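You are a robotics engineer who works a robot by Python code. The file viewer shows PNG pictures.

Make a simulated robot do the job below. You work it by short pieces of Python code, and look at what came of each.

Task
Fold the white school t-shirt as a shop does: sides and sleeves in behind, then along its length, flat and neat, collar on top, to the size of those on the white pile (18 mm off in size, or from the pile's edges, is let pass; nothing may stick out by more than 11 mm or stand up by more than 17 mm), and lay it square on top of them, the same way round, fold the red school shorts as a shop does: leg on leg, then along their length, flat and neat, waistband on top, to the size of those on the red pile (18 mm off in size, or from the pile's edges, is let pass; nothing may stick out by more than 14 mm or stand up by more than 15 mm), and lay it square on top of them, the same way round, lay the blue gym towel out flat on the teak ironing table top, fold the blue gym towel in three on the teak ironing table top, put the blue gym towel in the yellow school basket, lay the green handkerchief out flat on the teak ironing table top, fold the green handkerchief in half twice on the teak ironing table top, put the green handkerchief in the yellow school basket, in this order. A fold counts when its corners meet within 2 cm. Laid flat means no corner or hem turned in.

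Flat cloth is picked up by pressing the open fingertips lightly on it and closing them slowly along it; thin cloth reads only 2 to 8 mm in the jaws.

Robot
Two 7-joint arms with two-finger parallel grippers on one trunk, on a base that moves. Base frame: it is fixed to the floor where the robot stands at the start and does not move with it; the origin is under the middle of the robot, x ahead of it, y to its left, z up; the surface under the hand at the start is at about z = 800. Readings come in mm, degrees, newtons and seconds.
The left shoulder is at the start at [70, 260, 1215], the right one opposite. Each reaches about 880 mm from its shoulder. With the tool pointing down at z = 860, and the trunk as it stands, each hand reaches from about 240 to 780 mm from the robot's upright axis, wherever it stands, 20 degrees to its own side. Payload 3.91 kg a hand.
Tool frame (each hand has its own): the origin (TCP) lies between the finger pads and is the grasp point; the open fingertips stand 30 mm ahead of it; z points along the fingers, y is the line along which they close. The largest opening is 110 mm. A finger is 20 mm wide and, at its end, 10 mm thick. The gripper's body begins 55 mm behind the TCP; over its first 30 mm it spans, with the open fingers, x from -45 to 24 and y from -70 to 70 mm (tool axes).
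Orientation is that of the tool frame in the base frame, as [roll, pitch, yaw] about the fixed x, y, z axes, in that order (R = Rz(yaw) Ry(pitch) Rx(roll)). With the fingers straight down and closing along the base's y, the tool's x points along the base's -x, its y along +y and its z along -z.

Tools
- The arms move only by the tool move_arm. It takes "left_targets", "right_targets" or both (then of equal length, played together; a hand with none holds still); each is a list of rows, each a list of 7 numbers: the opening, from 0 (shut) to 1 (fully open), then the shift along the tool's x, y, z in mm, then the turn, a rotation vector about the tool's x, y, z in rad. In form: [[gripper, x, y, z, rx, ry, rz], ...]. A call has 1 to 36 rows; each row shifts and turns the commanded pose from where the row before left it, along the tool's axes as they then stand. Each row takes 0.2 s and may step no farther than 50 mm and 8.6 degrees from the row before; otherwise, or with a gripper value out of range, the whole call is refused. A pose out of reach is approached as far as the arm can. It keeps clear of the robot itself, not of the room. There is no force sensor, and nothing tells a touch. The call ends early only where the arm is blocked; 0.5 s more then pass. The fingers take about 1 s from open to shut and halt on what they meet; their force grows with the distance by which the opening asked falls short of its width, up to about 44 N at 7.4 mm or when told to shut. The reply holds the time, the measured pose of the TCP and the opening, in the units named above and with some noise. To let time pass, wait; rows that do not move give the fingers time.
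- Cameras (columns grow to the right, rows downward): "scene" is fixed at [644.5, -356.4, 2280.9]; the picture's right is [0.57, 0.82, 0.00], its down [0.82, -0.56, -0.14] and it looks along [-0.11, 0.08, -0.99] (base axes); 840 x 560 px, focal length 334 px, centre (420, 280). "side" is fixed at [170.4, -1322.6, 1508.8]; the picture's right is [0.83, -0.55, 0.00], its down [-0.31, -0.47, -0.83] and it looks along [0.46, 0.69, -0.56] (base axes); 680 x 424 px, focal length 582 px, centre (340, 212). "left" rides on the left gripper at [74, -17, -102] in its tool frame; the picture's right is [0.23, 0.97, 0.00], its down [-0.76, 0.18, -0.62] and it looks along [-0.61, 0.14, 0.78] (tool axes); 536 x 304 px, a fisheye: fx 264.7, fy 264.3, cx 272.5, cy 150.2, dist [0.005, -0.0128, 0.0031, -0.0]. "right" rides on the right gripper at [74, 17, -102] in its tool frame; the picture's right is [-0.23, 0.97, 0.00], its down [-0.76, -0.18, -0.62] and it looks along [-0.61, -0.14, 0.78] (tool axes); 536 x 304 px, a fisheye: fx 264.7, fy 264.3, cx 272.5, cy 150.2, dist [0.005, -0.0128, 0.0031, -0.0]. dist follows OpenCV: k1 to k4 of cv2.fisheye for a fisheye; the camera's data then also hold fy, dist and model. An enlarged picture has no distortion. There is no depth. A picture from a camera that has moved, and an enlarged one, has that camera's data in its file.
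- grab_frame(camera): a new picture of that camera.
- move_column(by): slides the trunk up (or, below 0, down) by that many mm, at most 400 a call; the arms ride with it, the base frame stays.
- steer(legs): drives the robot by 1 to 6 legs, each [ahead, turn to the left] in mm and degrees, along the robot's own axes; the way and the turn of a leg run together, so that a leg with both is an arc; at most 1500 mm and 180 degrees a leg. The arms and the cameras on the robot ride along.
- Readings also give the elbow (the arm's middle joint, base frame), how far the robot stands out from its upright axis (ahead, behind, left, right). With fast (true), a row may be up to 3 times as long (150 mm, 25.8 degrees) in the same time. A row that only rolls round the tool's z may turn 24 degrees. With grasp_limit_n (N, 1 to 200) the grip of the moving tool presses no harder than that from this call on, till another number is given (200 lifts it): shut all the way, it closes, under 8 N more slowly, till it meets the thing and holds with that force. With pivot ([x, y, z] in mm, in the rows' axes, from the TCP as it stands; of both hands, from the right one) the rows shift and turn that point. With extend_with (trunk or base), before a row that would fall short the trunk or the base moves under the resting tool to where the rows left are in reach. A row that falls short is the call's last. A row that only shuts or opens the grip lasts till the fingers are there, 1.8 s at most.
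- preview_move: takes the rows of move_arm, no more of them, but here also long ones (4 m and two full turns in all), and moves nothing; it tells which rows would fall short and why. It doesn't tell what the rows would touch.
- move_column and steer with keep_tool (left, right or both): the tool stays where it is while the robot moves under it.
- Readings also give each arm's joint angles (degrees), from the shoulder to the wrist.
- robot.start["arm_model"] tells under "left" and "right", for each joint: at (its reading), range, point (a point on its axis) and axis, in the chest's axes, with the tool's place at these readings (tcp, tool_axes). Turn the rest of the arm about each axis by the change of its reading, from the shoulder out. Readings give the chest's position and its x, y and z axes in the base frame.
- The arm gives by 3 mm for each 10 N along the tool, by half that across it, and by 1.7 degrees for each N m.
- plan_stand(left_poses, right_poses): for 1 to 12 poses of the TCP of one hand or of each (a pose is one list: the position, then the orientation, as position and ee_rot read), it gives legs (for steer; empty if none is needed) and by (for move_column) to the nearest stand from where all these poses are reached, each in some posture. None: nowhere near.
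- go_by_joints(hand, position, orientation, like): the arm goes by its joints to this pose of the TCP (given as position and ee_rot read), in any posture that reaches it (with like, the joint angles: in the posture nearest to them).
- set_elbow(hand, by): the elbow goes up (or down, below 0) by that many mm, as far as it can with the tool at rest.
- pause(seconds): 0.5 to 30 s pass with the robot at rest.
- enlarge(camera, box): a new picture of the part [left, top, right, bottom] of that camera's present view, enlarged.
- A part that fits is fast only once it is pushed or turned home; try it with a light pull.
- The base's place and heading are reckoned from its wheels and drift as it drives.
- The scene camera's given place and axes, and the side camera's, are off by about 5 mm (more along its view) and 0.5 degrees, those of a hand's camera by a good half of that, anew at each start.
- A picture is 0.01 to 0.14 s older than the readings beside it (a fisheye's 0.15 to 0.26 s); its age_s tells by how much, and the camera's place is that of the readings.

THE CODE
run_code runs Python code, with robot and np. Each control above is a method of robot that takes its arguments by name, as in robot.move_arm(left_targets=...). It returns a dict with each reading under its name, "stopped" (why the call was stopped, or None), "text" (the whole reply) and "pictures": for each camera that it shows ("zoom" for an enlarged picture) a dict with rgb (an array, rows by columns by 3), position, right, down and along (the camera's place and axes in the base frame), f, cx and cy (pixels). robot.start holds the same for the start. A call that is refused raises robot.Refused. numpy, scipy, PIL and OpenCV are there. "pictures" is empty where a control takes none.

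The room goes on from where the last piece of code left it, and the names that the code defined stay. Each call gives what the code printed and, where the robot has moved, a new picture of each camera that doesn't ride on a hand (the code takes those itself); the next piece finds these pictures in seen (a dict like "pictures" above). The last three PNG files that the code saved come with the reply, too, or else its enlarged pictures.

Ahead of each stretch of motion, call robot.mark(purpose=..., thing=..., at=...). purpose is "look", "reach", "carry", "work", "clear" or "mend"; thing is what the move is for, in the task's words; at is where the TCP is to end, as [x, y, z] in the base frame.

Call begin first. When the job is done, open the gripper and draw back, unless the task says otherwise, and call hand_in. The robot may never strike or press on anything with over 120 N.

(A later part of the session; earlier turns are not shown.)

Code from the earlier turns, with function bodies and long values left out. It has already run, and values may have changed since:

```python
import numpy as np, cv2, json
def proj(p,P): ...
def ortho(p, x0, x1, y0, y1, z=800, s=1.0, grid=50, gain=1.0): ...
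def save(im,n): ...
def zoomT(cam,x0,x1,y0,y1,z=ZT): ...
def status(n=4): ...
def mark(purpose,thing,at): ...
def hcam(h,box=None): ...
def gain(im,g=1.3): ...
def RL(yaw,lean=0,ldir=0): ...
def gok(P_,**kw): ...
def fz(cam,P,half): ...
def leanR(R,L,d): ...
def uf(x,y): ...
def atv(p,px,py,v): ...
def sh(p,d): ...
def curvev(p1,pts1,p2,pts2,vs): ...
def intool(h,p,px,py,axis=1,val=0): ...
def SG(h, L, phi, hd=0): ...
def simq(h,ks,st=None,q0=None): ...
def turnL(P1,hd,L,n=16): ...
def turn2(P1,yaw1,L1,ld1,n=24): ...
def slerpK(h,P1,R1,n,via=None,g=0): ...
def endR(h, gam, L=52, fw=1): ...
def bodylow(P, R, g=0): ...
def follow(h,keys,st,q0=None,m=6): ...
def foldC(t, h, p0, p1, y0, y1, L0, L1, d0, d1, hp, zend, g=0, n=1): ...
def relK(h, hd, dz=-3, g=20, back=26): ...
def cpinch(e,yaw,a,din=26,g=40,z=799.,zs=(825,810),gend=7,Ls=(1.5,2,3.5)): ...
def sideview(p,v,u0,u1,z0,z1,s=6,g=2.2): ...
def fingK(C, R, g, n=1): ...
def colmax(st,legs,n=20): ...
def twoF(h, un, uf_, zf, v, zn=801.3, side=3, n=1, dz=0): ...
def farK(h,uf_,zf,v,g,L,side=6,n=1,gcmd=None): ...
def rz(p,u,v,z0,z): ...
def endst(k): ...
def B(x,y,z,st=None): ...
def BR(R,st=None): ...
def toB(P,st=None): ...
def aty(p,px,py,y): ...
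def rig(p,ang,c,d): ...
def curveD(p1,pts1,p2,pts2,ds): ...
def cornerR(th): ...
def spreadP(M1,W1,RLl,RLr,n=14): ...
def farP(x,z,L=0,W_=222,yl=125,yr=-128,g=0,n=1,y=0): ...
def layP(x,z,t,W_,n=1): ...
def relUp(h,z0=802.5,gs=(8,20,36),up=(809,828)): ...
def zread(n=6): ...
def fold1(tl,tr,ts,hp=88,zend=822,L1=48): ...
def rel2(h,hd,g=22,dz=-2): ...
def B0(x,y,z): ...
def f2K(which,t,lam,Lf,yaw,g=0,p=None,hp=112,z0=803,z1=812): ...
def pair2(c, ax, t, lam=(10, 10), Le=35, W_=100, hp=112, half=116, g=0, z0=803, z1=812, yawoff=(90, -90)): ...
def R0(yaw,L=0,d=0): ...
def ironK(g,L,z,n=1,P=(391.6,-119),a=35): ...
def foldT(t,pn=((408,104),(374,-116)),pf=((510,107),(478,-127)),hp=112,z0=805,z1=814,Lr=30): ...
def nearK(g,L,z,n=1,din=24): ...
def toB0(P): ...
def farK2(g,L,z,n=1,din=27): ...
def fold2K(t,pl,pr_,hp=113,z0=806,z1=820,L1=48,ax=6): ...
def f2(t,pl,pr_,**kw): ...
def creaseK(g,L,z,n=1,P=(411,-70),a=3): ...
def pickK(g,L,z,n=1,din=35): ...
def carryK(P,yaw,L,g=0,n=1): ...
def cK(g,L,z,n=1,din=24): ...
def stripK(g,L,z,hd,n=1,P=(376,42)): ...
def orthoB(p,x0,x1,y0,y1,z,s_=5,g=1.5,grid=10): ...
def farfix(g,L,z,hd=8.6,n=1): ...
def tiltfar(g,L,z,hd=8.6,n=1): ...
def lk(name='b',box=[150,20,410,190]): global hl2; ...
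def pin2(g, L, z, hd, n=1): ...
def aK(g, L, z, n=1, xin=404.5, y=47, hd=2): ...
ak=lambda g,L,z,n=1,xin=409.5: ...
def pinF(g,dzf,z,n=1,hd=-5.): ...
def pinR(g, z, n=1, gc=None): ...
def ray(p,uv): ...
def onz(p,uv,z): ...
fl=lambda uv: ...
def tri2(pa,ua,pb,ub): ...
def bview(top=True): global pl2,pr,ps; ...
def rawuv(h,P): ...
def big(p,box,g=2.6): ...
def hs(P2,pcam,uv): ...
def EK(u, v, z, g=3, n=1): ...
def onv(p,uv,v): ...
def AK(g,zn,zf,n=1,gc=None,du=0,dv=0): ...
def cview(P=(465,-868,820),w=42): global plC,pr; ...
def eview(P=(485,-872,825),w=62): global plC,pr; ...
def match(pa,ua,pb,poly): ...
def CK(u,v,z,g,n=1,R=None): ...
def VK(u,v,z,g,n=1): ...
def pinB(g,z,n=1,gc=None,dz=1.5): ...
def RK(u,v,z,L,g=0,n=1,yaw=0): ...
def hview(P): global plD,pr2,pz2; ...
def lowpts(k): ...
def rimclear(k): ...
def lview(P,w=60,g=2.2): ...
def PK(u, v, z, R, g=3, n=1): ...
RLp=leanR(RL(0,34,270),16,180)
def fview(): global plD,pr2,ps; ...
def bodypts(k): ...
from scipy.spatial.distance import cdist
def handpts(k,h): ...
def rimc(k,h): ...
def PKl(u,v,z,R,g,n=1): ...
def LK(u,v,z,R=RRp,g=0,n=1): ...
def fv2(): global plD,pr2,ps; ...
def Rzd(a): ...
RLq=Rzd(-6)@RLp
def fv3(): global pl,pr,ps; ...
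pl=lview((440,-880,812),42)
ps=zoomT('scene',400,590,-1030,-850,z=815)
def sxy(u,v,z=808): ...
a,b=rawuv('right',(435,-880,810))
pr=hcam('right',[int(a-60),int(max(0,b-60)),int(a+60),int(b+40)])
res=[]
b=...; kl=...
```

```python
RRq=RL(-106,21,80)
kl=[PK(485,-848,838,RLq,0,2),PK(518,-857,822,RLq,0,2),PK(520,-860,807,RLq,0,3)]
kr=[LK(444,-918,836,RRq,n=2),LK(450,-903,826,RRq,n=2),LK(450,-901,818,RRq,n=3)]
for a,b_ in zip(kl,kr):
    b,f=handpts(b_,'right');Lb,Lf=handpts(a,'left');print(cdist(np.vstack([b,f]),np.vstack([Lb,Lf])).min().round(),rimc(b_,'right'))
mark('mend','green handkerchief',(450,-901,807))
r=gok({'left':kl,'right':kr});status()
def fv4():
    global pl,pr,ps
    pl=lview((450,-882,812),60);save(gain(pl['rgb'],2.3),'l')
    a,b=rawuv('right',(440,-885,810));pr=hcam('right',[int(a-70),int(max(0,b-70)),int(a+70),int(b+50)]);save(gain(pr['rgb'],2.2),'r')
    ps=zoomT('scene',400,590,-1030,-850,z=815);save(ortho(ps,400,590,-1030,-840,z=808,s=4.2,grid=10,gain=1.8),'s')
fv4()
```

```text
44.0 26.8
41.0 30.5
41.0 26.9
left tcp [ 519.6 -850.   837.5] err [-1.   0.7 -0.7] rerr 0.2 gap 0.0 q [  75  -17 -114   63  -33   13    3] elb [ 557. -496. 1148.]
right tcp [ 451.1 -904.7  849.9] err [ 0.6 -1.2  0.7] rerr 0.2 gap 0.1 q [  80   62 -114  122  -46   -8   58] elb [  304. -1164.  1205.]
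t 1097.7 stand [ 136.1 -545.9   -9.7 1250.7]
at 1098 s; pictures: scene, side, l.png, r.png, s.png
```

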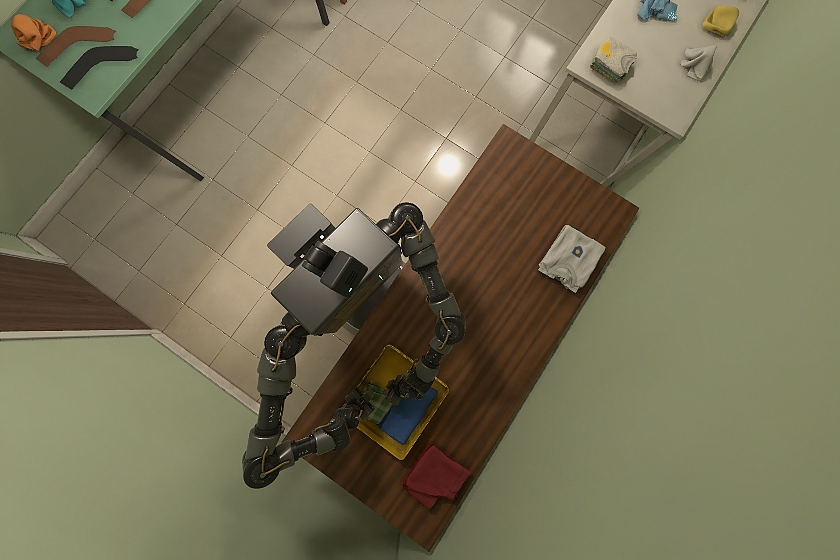

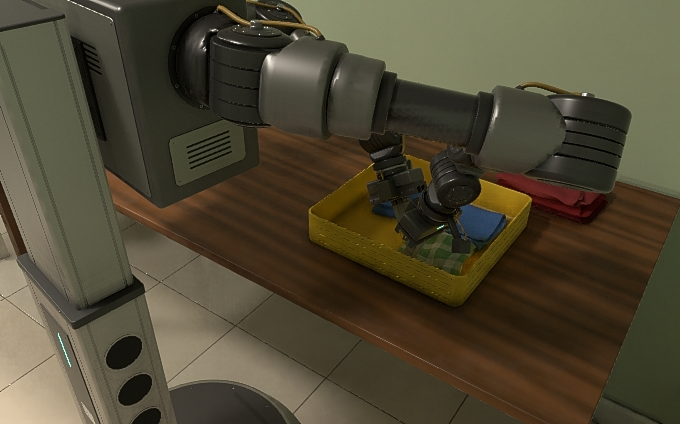

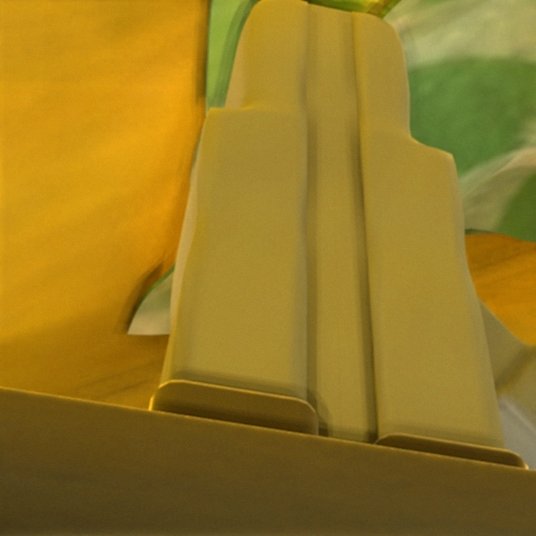

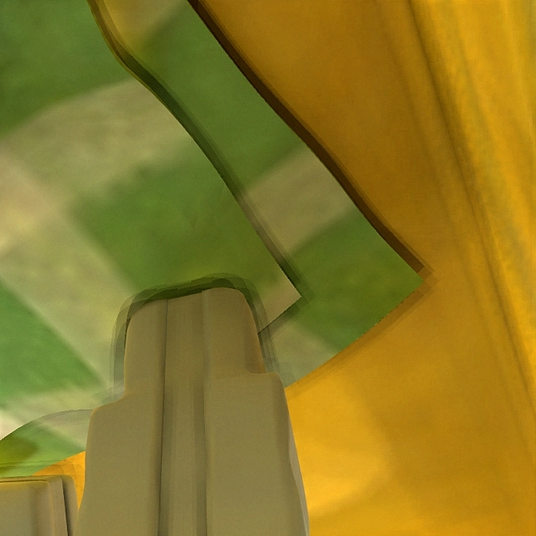

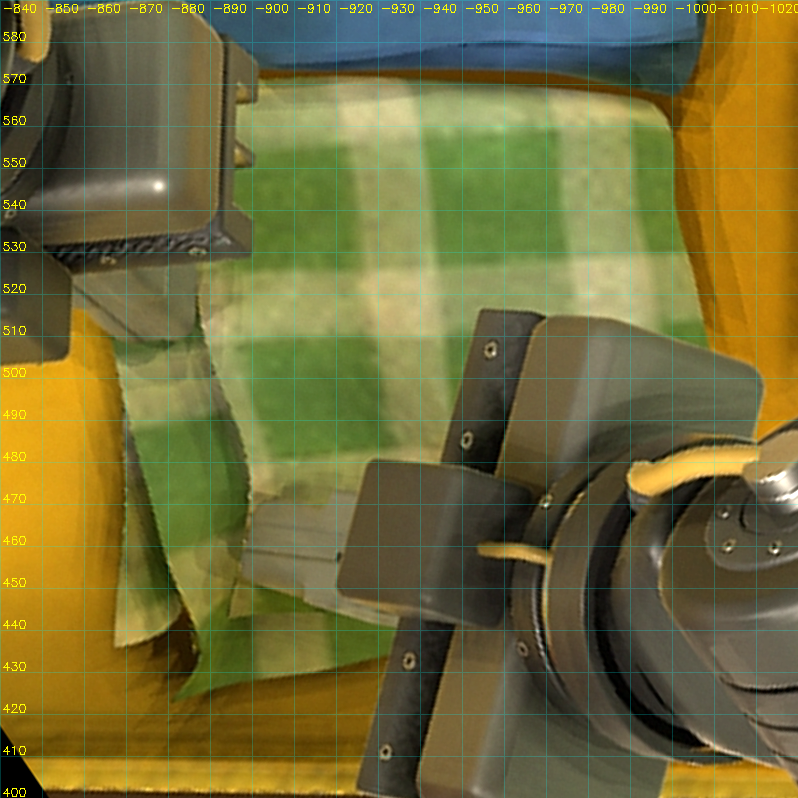

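```python
kr=[LK(450,-902,807.5,RRq,n=3),LK(443,-890,807.5,RRq,n=5)]
mark('mend','green handkerchief',(443,-890,807))
r=gok({'right':kr});status();fv4()
```

```text
left tcp [ 519.7 -850.   837.5] err [-0.9  0.7 -0.7] rerr 0.2 gap 0.0 q [  75  -17 -114   63  -33   13    3] elb [ 557. -496. 1148.]
right tcp [ 444.8 -893.4  840.2] err [ 1.3 -0.8  1.5] rerr 0.2 gap 0.1 q [  78   60 -114  123  -45  -11   59] elb [  308. -1160.  1193.]
t 1099.5 stand [ 136.3 -546.    -9.7 1250.6]
at 1100 s; pictures: scene, side, l.png, r.png, s.png
```

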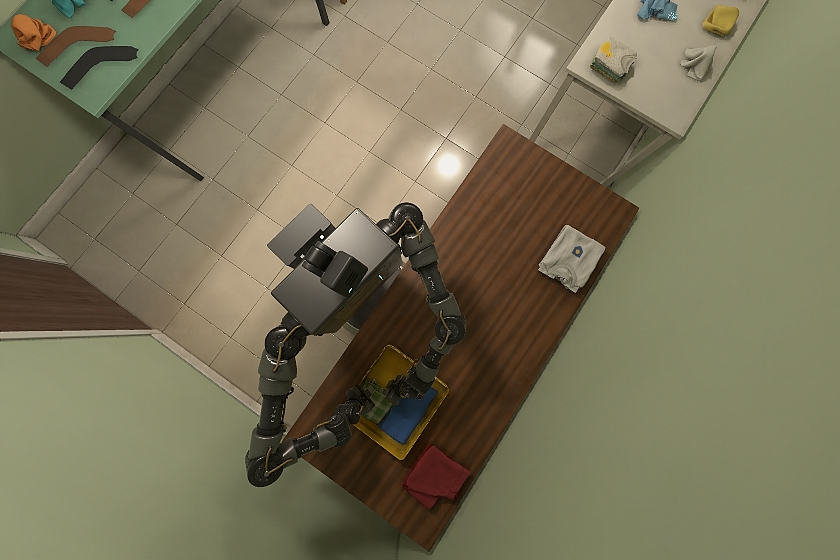

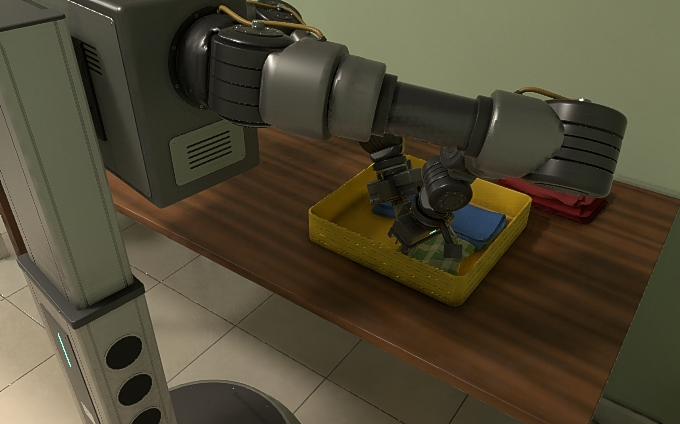

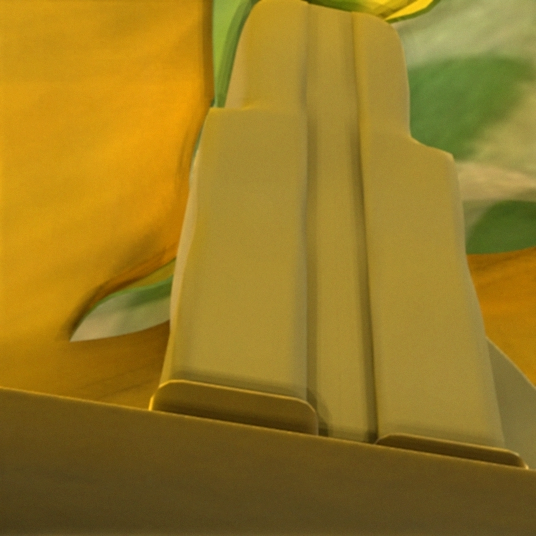

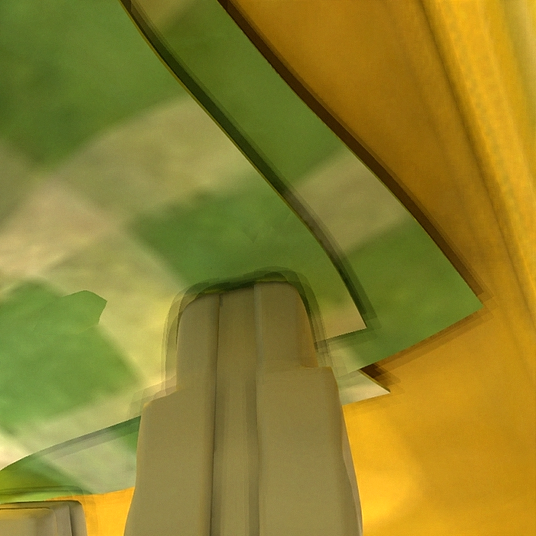

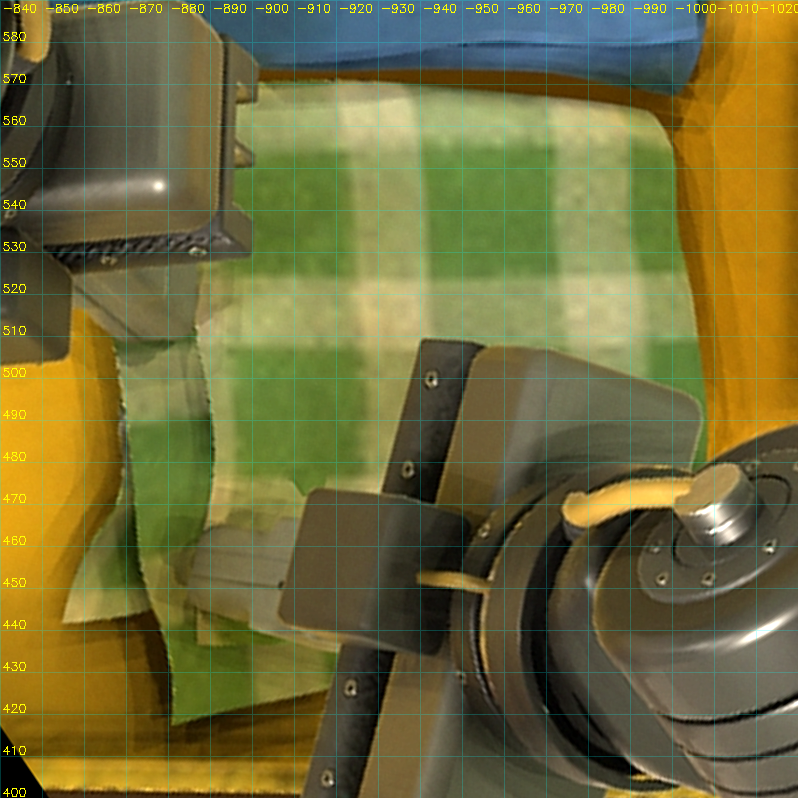

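```python
kr=[LK(443,-891,815,RRq,n=2),LK(448,-915,840,RRq,n=2)]
mark('clear','green handkerchief',(448,-915,840))
r=gok({'right':kr});status();fv4()
```

```text
left tcp [ 519.6 -850.   837.5] err [-1.   0.7 -0.7] rerr 0.2 gap 0.0 q [  75  -17 -114   63  -33   13    3] elb [ 557. -496. 1148.]
right tcp [ 450.5 -918.3  874.1] err [ 2.  -0.8  2.9] rerr 0.2 gap 0.1 q [  83   65 -112  124  -50   -6   58] elb [  288. -1172.  1215.]
t 1100.7 stand [ 136.1 -546.1   -9.7 1250.6]
at 1101 s; pictures: scene, side, l.png, r.png, s.png
```

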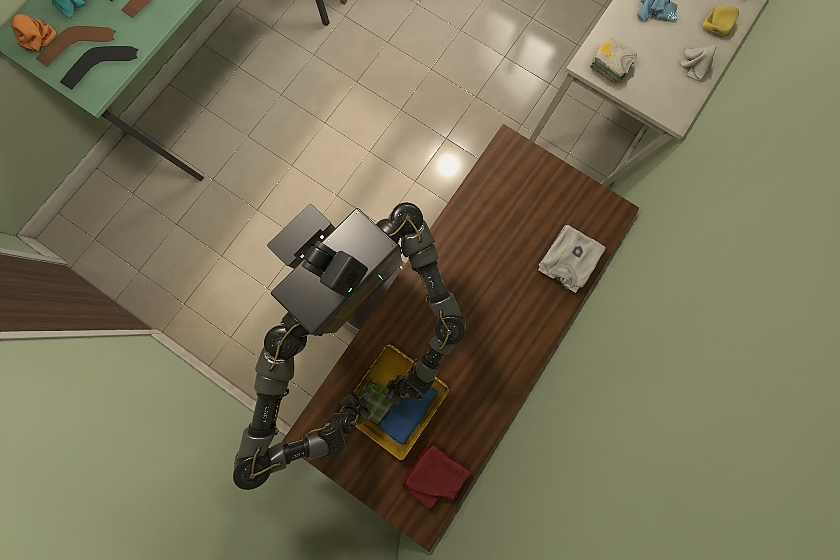

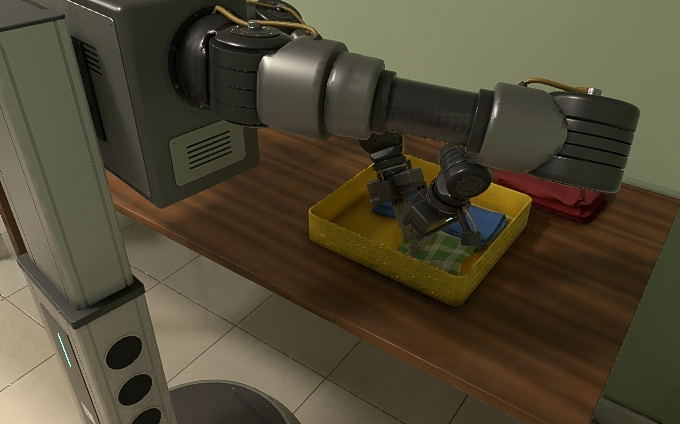

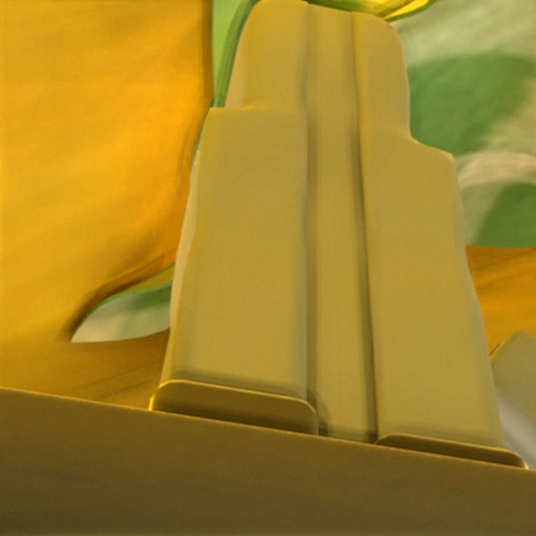

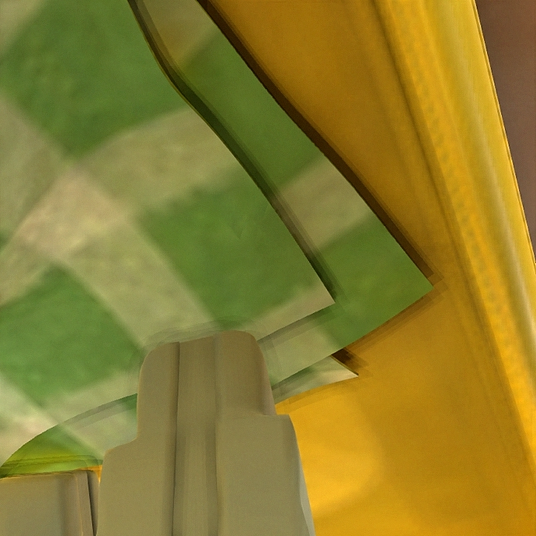

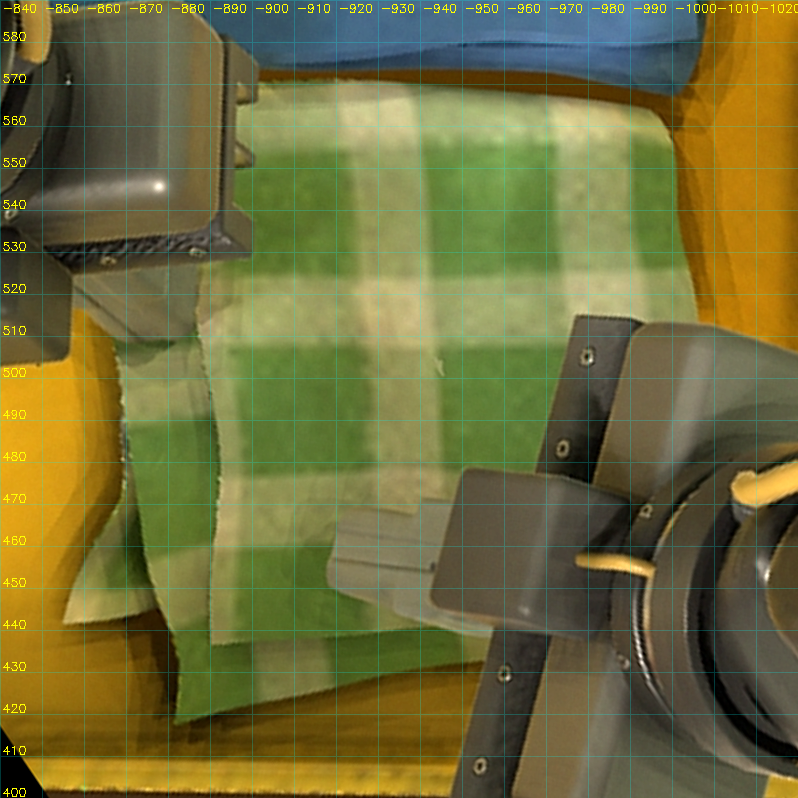

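```python
res=[]
Ls=[]
for a in(-6,-18,-30,6):
  for ex in(0,8,16):
    R=leanR(Rzd(a)@RLp,ex,180)
    kl=PK(545,-857,806.5,R,0);Lb,Lf=handpts(kl,'left');s=simq('left',[kl])[0]
    tow=Lb[(Lb[:,0]>560)&(Lb[:,1]<-715)][:,2].min()
    print(a,ex,rimc(kl,'left'),s,round(tow),round(Lb[:,2].min()))
    if s[0] and tow>834 and rimc(kl,'left')>10: Ls.append((a,ex,Lb,Lf))
for a,ex,Lb,Lf in Ls:
  for yaw in(-135,-125,-115,-106,-95):
    for L in(18,22,28,35):
      for d in(45,55,65,75,85,95):
        R=RL(yaw,L,d)
        if abs(R[2,1])>.09: continue
        sc=[]
        for (u,v) in((443,-852),(429,-866)):
            k=LK(u,v,803,R);b,f=handpts(k,'right')
            sc.append((rimc(k,'right'),cdist(np.vstack([b,f]),Lb).min(),cdist(b,Lf).min()))
        sc=np.array(sc).min(0);res.append((round(min(sc[0]*3.5,sc[1],sc[2]),1),a,ex,yaw,L,d,*sc.round(),round(R[2,1],2)))
res.sort(reverse=True)
for r in res[:12]: print([float(a) for a in r],simq('right',[LK(443,-852,803,RL(*r[3:6]))]))
```

```text
-6 0 39.8 (True, [76, -17, -115, 58, -33, 17, 1]) 837 837
-6 8 35.1 (True, [74, -19, -115, 49, -33, 29, 1]) 832 832
-6 16 28.3 (True, [72, -22, -117, 37, -34, 43, 1]) 825 825
-18 0 43.6 (True, [77, -22, -121, 47, -33, 32, -8]) 837 837
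-18 8 26.9 (False, [76, -23, -129, 42, -22, 45, 2]) 830 830
-18 16 18.1 (False, [75, -23, -142, 39, 6, 57, 26]) 821 821
-30 0 34.7 (False, [78, -23, -126, 45, -33, 46, -15]) 837 837
-30 8 15.8 (False, [79, -23, -140, 45, -4, 58, 8]) 827 827
-30 16 8.9 (False, [75, -23, -146, 37, 14, 66, 23]) 817 817
6 0 33.4 (True, [74, -14, -111, 66, -32, 3, 11]) 843 837
6 8 30.6 (True, [73, -14, -110, 59, -34, 14, 11]) 835 835
6 16 27.3 (True, [72, -16, -110, 50, -35, 25, 11]) 830 830
[28.1, 6.0, 8.0, -95.0, 22.0, 95.0, 11.0, 28.0, 40.0, 0.07] [(True, [78, 53, -114, 121, -47, -8, 55])]
[27.6, 6.0, 8.0, -106.0, 18.0, 85.0, 8.0, 35.0, 45.0, 0.06] [(True, [78, 52, -114, 124, -48, -16, 69])]
[27.6, 6.0, 0.0, -106.0, 18.0, 85.0, 8.0, 30.0, 38.0, 0.06] [(True, [78, 52, -114, 124, -48, -16, 69])]
[27.5, -6.0, 0.0, -106.0, 18.0, 85.0, 8.0, 27.0, 40.0, 0.06] [(True, [78, 52, -114, 124, -48, -16, 69])]
[25.9, -18.0, 0.0, -95.0, 18.0, 85.0, 7.0, 29.0, 42.0, -0.0] [(True, [78, 52, -114, 125, -48, -16, 58])]
[25.2, 6.0, 8.0, -106.0, 22.0, 85.0, 7.0, 42.0, 47.0, 0.07] [(True, [76, 55, -114, 123, -45, -13, 64])]
[25.2, 6.0, 0.0, -106.0, 22.0, 85.0, 7.0, 34.0, 42.0, 0.07] [(True, [76, 55, -114, 123, -45, -13, 64])]
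[25.2, -6.0, 0.0, -106.0, 22.0, 85.0, 7.0, 30.0, 43.0, 0.07] [(True, [76, 55, -114, 123, -45, -13, 64])]
[25.2, -18.0, 0.0, -106.0, 22.0, 85.0, 7.0, 27.0, 45.0, 0.07] [(True, [76, 55, -114, 123, -45, -13, 64])]
[24.9, 6.0, 8.0, -95.0, 18.0, 85.0, 7.0, 25.0, 45.0, -0.0] [(True, [78, 52, -114, 125, -48, -16, 58])]
[24.7, 6.0, 0.0, -95.0, 22.0, 95.0, 11.0, 25.0, 33.0, 0.07] [(True, [78, 53, -114, 121, -47, -8, 55])]
[24.6, -6.0, 0.0, -95.0, 18.0, 85.0, 7.0, 25.0, 39.0, -0.0] [(True, [78, 52, -114, 125, -48, -16, 58])]
at 1101 s; pictures: none, as the robot has not moved
```

```python
RRs=RL(-106,20,87)
kl=[PK(523,-857,817,RLq,0,2),PK(539,-855,818,RLq,0,2),PK(540,-857.5,806.5,RLq,0,3)]
kr=[LK(446,-885,838,RRs,n=2),LK(444,-856,830,RRs,n=2),LK(443,-852,814,RRs,n=3)]
for a,b_ in zip(kl,kr):
    b,f=handpts(b_,'right');Lb,Lf=handpts(a,'left');print(cdist(np.vstack([b,f]),np.vstack([Lb,Lf])).min().round(),rimc(b_,'right'))
mark('mend','green handkerchief',(443,-852,803))
r=gok({'left':kl,'right':kr});status()
def fv5():
    global pl,pr,ps
    pl=lview((450,-862,808),55);save(gain(pl['rgb'],2.3),'l')
    a,b=rawuv('right',(435,-865,808));pr=hcam('right',[int(a-70),int(max(0,b-70)),int(a+70),int(b+50)]);save(gain(pr['rgb'],2.2),'r')
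    ps=zoomT('scene',400,590,-1020,-830,z=815);save(ortho(ps,400,590,-1020,-830,z=808,s=4.2,grid=10,gain=1.8),'s')
fv5()
```

```text
30.0 30.8
20.0 27.6
22.0 23.9
left tcp [ 540.7 -847.8  836.4] err [ 0.1  0.4 -1.3] rerr 0.2 gap 0.0 q [  75  -17 -114   59  -33   16    1] elb [ 560. -493. 1149.]
right tcp [ 445.  -853.3  845.2] err [0.1 0.8 0. ] rerr 0.4 gap 0.1 q [  79   54 -114  125  -48  -13   68] elb [  351. -1138.  1189.]
t 1102.5 stand [ 136.3 -545.5   -9.7 1250.6]
at 1103 s; pictures: scene, side, l.png, r.png, s.png
```

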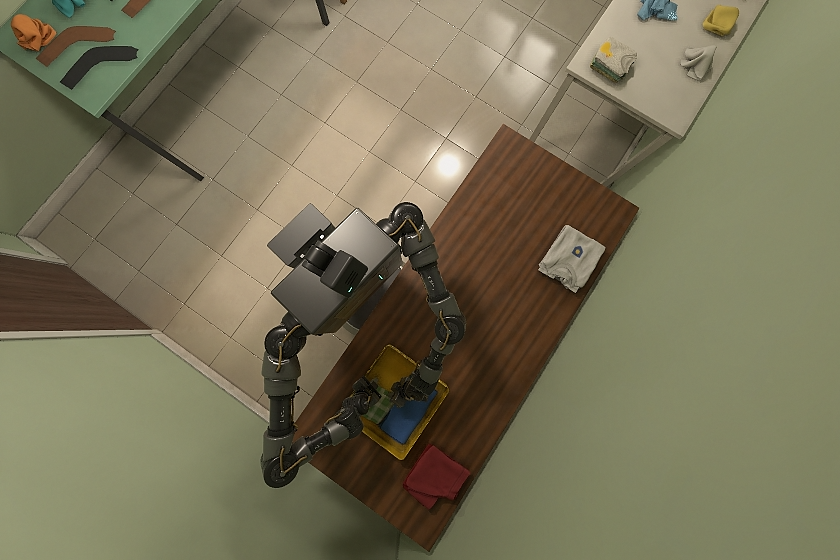

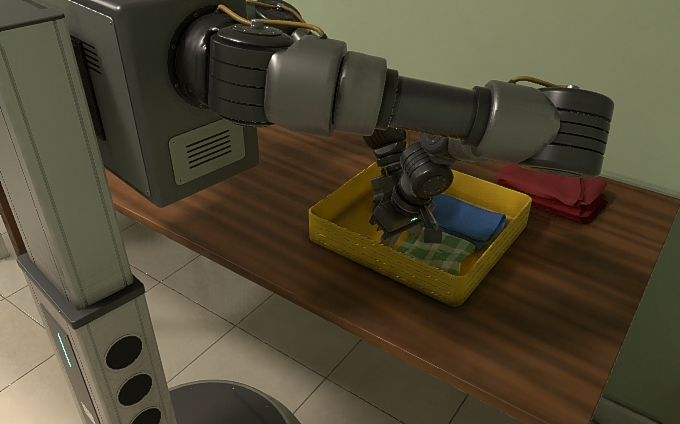

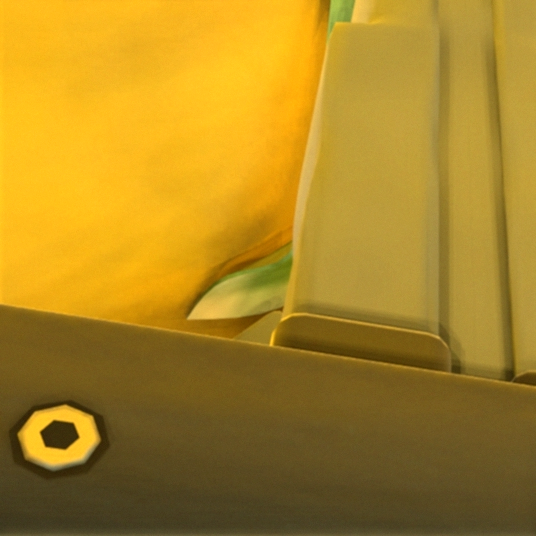

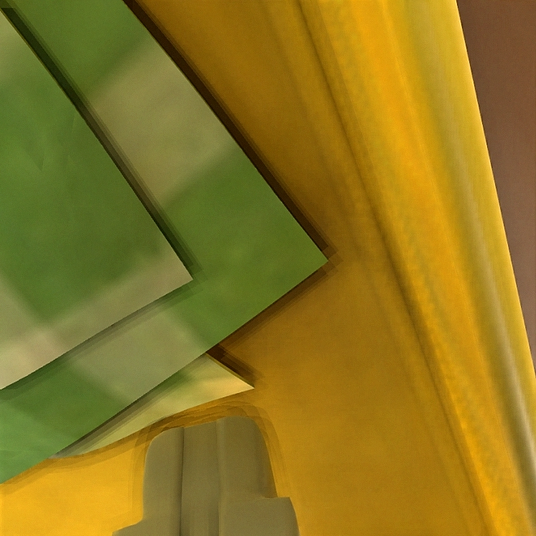

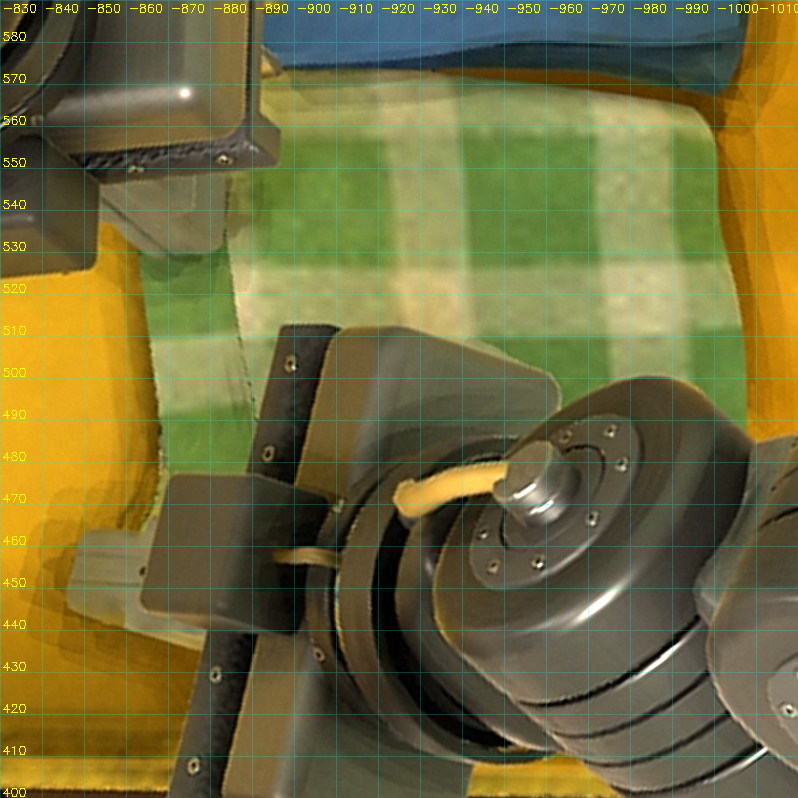

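```python
print('D',onz(pr,(254,387),805),tri2(pr,(254,387),pl,(187,319)),'A',onz(pr,(328,261),805),'C',onz(pr,(193,279),811),'Dedge',onz(pr,(150,425),809),onz(pr,(60,457),813),'Aedge',onz(pr,(205,352),811))
print('finger edge',onz(pr,(160,432),814.5),onz(pr,(250,418),814.5),pr['position'])
```

```text
D [ 435. -846.  805.] (array([ 435.2, -846. ,  804.3]), 1.7) A [ 414. -863.  805.] C [ 432. -876.  811.] Dedge [ 453. -852.  809.] [ 468. -859.  813.] Aedge [ 437. -863.  811.]
finger edge [ 450. -855.  814.] [ 436. -849.  814.] [ 407.65 -955.75  921.04]
at 1103 s; pictures: none, as the robot has not moved
```

```python
kr=[LK(442,-854,802,RRs,n=3),LK(434,-857,802,RRs,n=3),LK(428,-863,802,RRs,n=3)]
print([rimc(k,'right') for k in kr])
mark('mend','green handkerchief',(428,-863,803))
r=gok({'right':kr});status();fv5()
```

```text
[13.9, 12.9, 7.2]
left tcp [ 540.1 -847.9  836.3] err [-0.4  0.2 -1.4] rerr 0.3 gap 0.0 q [  75  -17 -114   59  -33   16    1] elb [ 560. -493. 1149.]
right tcp [ 431.  -865.1  837.7] err [1.1 0.1 4.5] rerr 0.7 gap 0.1 q [  77   56 -114  125  -47  -14   64] elb [  333. -1149.  1186.]
t 1104.6 stand [ 136.2 -545.7   -9.7 1250.4]
at 1105 s; pictures: scene, side, l.png, r.png, s.png
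```

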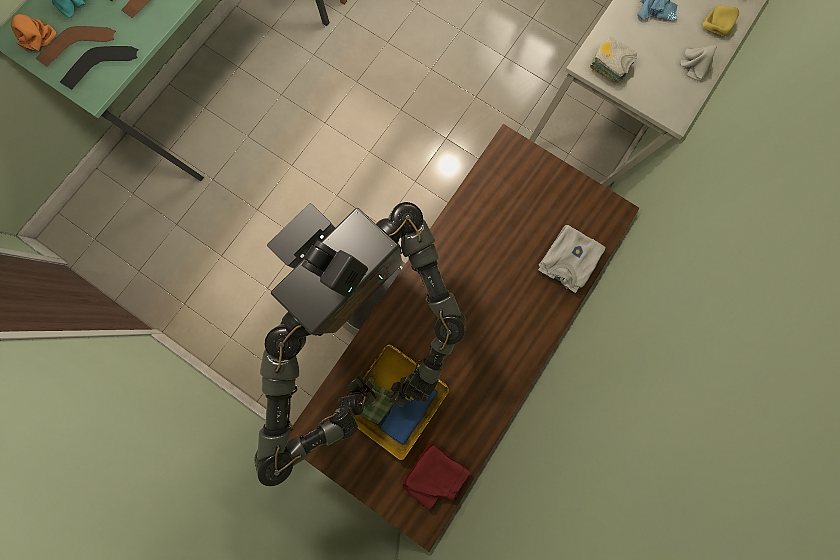

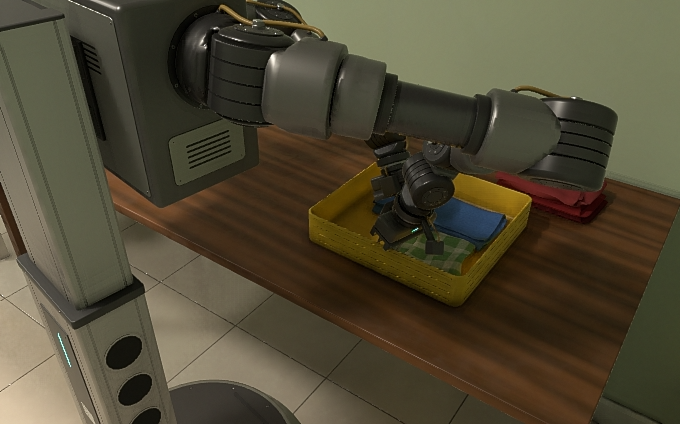

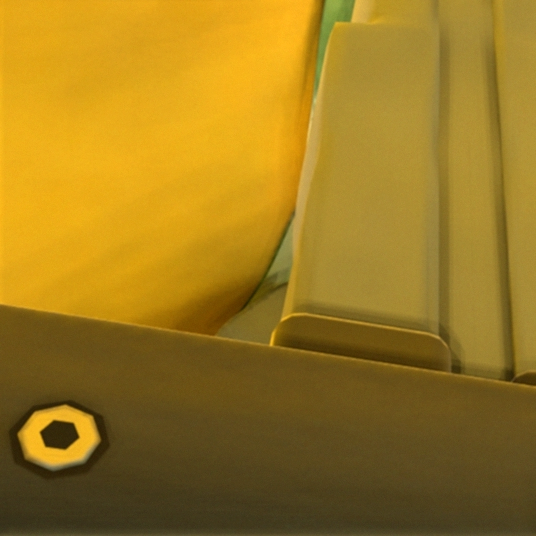

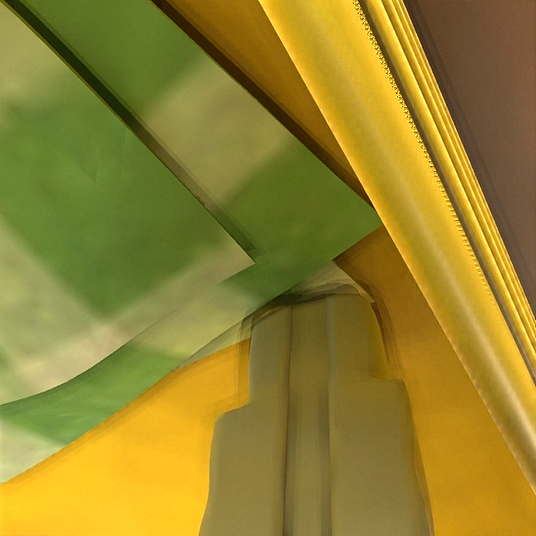

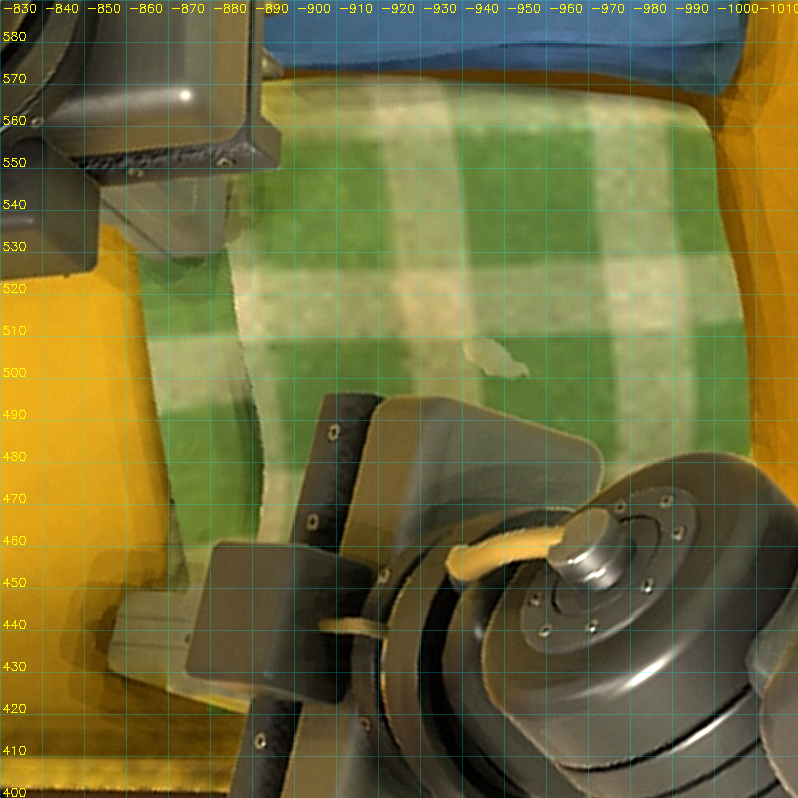

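```python
print('D',onz(pr,(372,300),805),'A',onz(pr,(381,226),806),'C',onz(pr,(255,262),812))
kr=[LK(428,-868,802.5,RRs,n=3),LK(428,-868,802.5,RRs,n=2),LK(429,-864,812,RRs,n=3),LK(440,-862,832,RRs,n=2)]
r=gok({'right':kr});status();fv5()
```

```text
D [ 420. -859.  805.] A [ 412. -873.  806.] C [ 429. -883.  812.]
left tcp [ 538.5 -849.1  837.5] err [-2.1 -1.  -0.2] rerr 0.3 gap 0.0 q [  76  -17 -114   59  -33   16    1] elb [ 560. -496. 1149.]
right tcp [ 440.8 -864.4  863.6] err [-1.1 -0.3  0.4] rerr 0.4 gap 0.1 q [  82   56 -114  127  -50  -11   69] elb [  339. -1146.  1205.]
t 1107.1 stand [ 135.8 -547.5   -9.7 1249. ]
at 1107 s; pictures: scene, side, l.png, r.png, s.png
```

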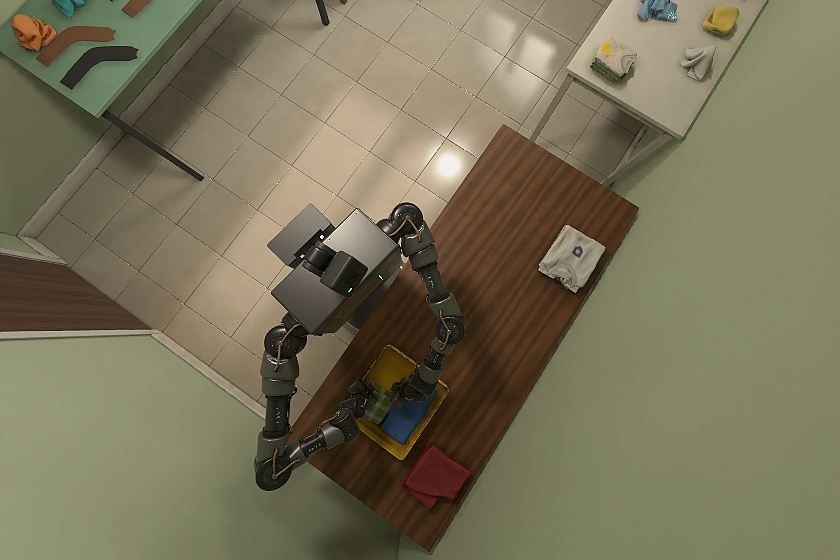

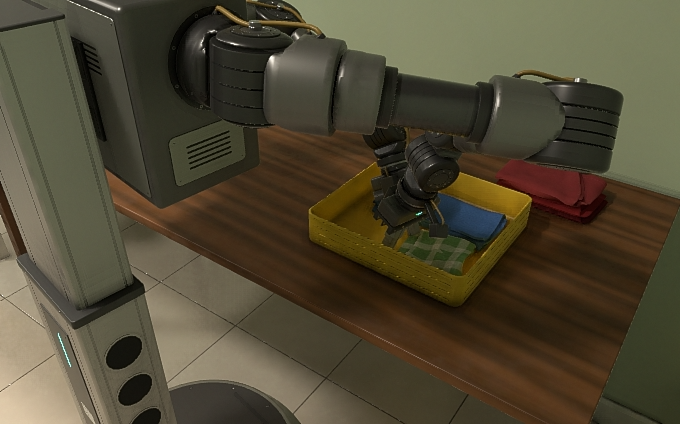

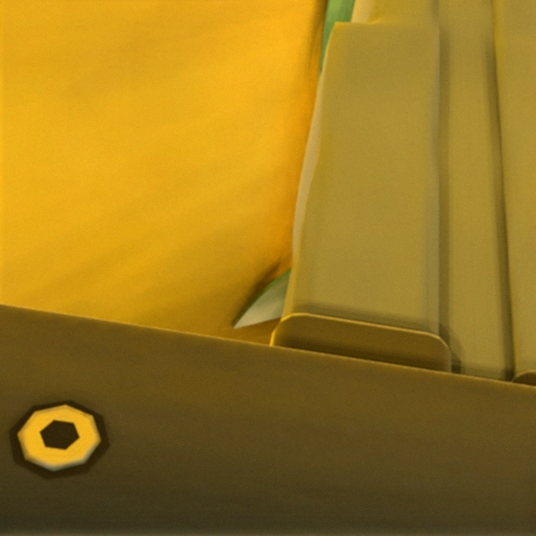

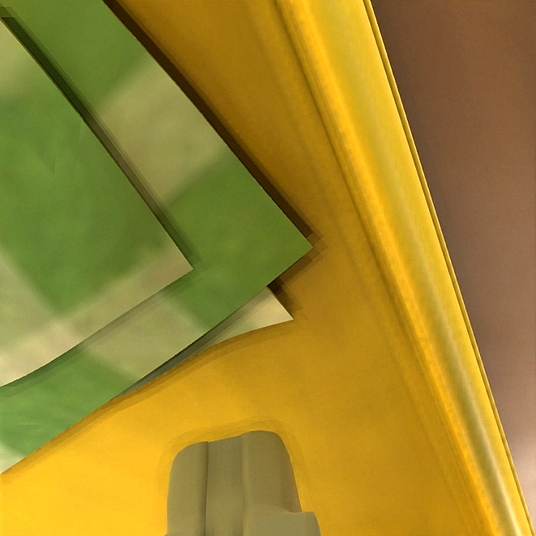

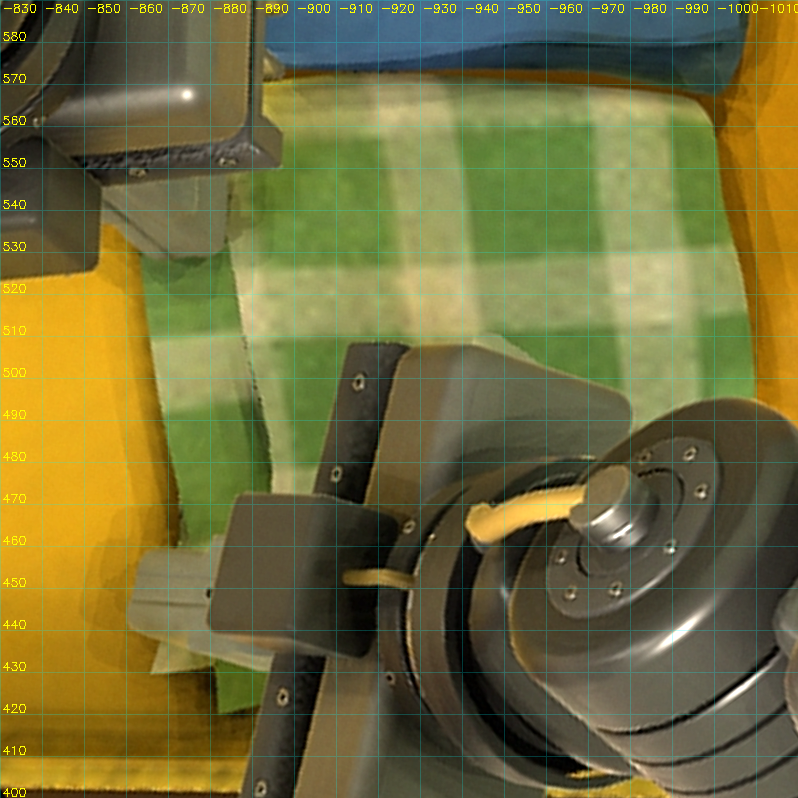

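```python
kl=[PK(540,-853,818,RLq,0,2),PK(520,-843,836,RLq,0,2),PK(480,-840,842,RLq,0,2),PK(450,-838,840,RLq,0,2)]
kr=[LK(444,-890,842,RRs,n=2),LK(448,-925,852,RRs,n=2),LK(452,-955,862,RRs,n=2),LK(456,-985,872,RRs,n=2)]
for a,b_ in zip(kl,kr):
    b,f=handpts(b_,'right');Lb,Lf=handpts(a,'left');print(cdist(np.vstack([b,f]),np.vstack([Lb,Lf])).min().round(),rimc(b_,'right'),rimc(a,'left'))
mark('clear','green handkerchief',(456,-985,872))
r=gok({'left':kl,'right':kr});status()
def fv6():
    global pl,pr,ps
    pl=lview((440,-878,810),42);save(gain(pl['rgb'],2.3),'l')
    a,b=rawuv('right',(460,-920,808));pr=hcam('right',[int(a-100),int(max(0,b-80)),int(a+100),int(b+60)]);save(gain(pr['rgb'],2.0),'r')
    ps=zoomT('scene',400,590,-1030,-840,z=815);save(ortho(ps,400,590,-1030,-840,z=808,s=4.2,grid=10,gain=1.8),'s')
fv6()
```

```text
43.0 29.5 42.9
62.0 34.8 44.6
79.0 39.0 45.4
104.0 38.8 28.8
left tcp [ 450.1 -828.9  868.4] err [-0.5 -0.2 -2.8] rerr 0.2 gap 0.0 q [  78  -13 -112   84  -34   -1   13] elb [ 577. -471. 1163.]
right tcp [ 459.1 -987.6  904.6] err [ 1.2 -0.5  1.4] rerr 0.4 gap 0.1 q [  90   70 -111  116  -58    7   50] elb [  261. -1182.  1240.]
t 1109.3 stand [ 137.2 -547.9   -9.7 1250. ]
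at 1109 s; pictures: scene, side, l.png, r.png, s.png
```

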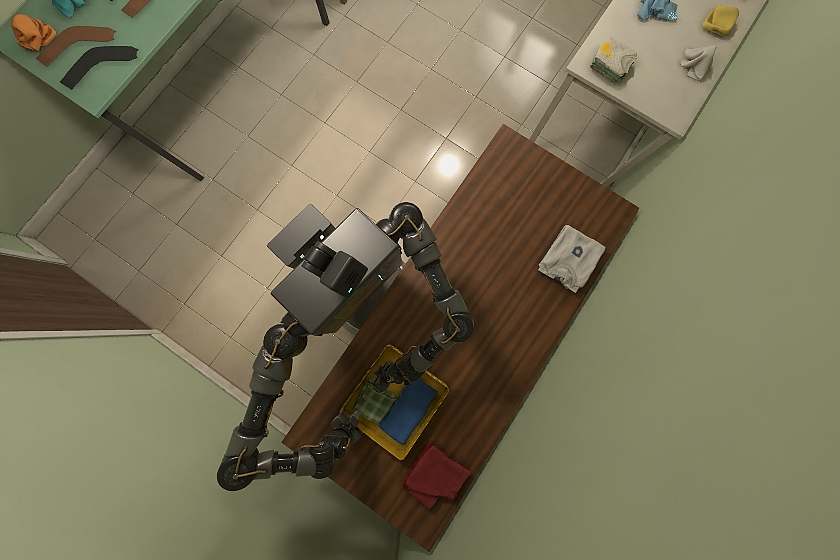

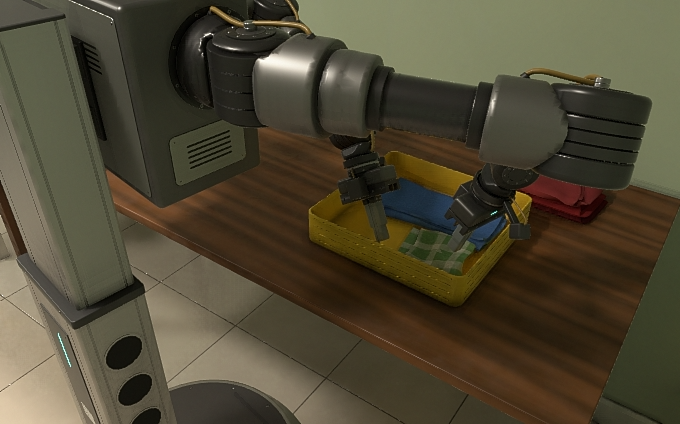

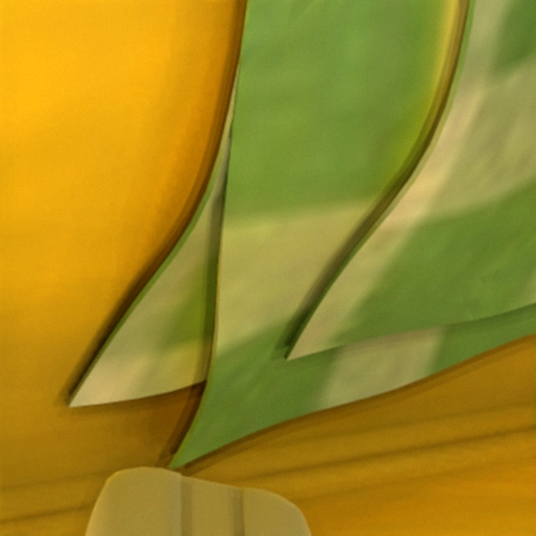

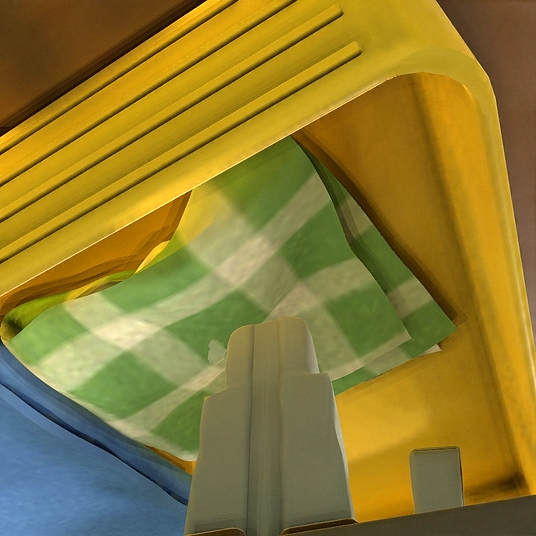

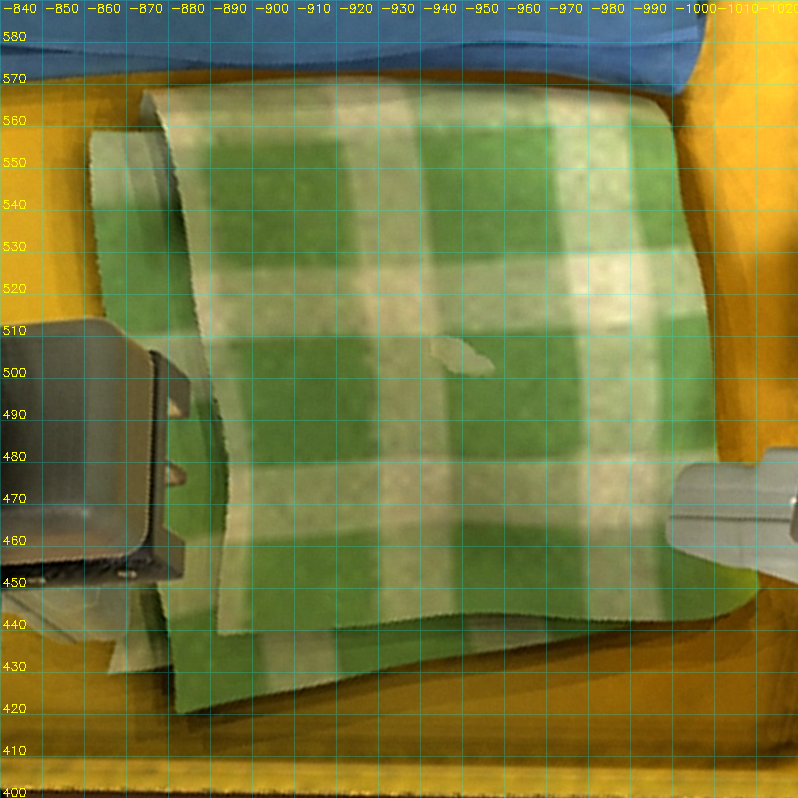

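```python
plz=lview((432,-872,810),20);save(gain(plz['rgb'],2.6),'l')
plz2=lview((470,-872,812),26);save(gain(plz2['rgb'],2.4),'l2')
a,b=rawuv('right',(470,-1000,812));prz=hcam('right',[int(max(0,a-60)),int(max(0,b-45)),int(a+60),int(b+45)]);save(gain(prz['rgb'],2.2),'r')
print('D',onz(pl,(69,406),805),'A',onz(pl,(168,467),805),'C',[onz(pl,(287,359),z) for z in(809,812)],tri2(pl,(287,359),pr,(411,338)))
```

```text
D [ 424. -857.  805.] A [ 410. -875.  805.] C [array([ 431., -884.,  809.]), array([ 434., -881.,  812.])] (array([ 432.3, -882.2,  810.5]), 0.0)
at 1109 s; pictures: l.png, l2.png, r.png
```

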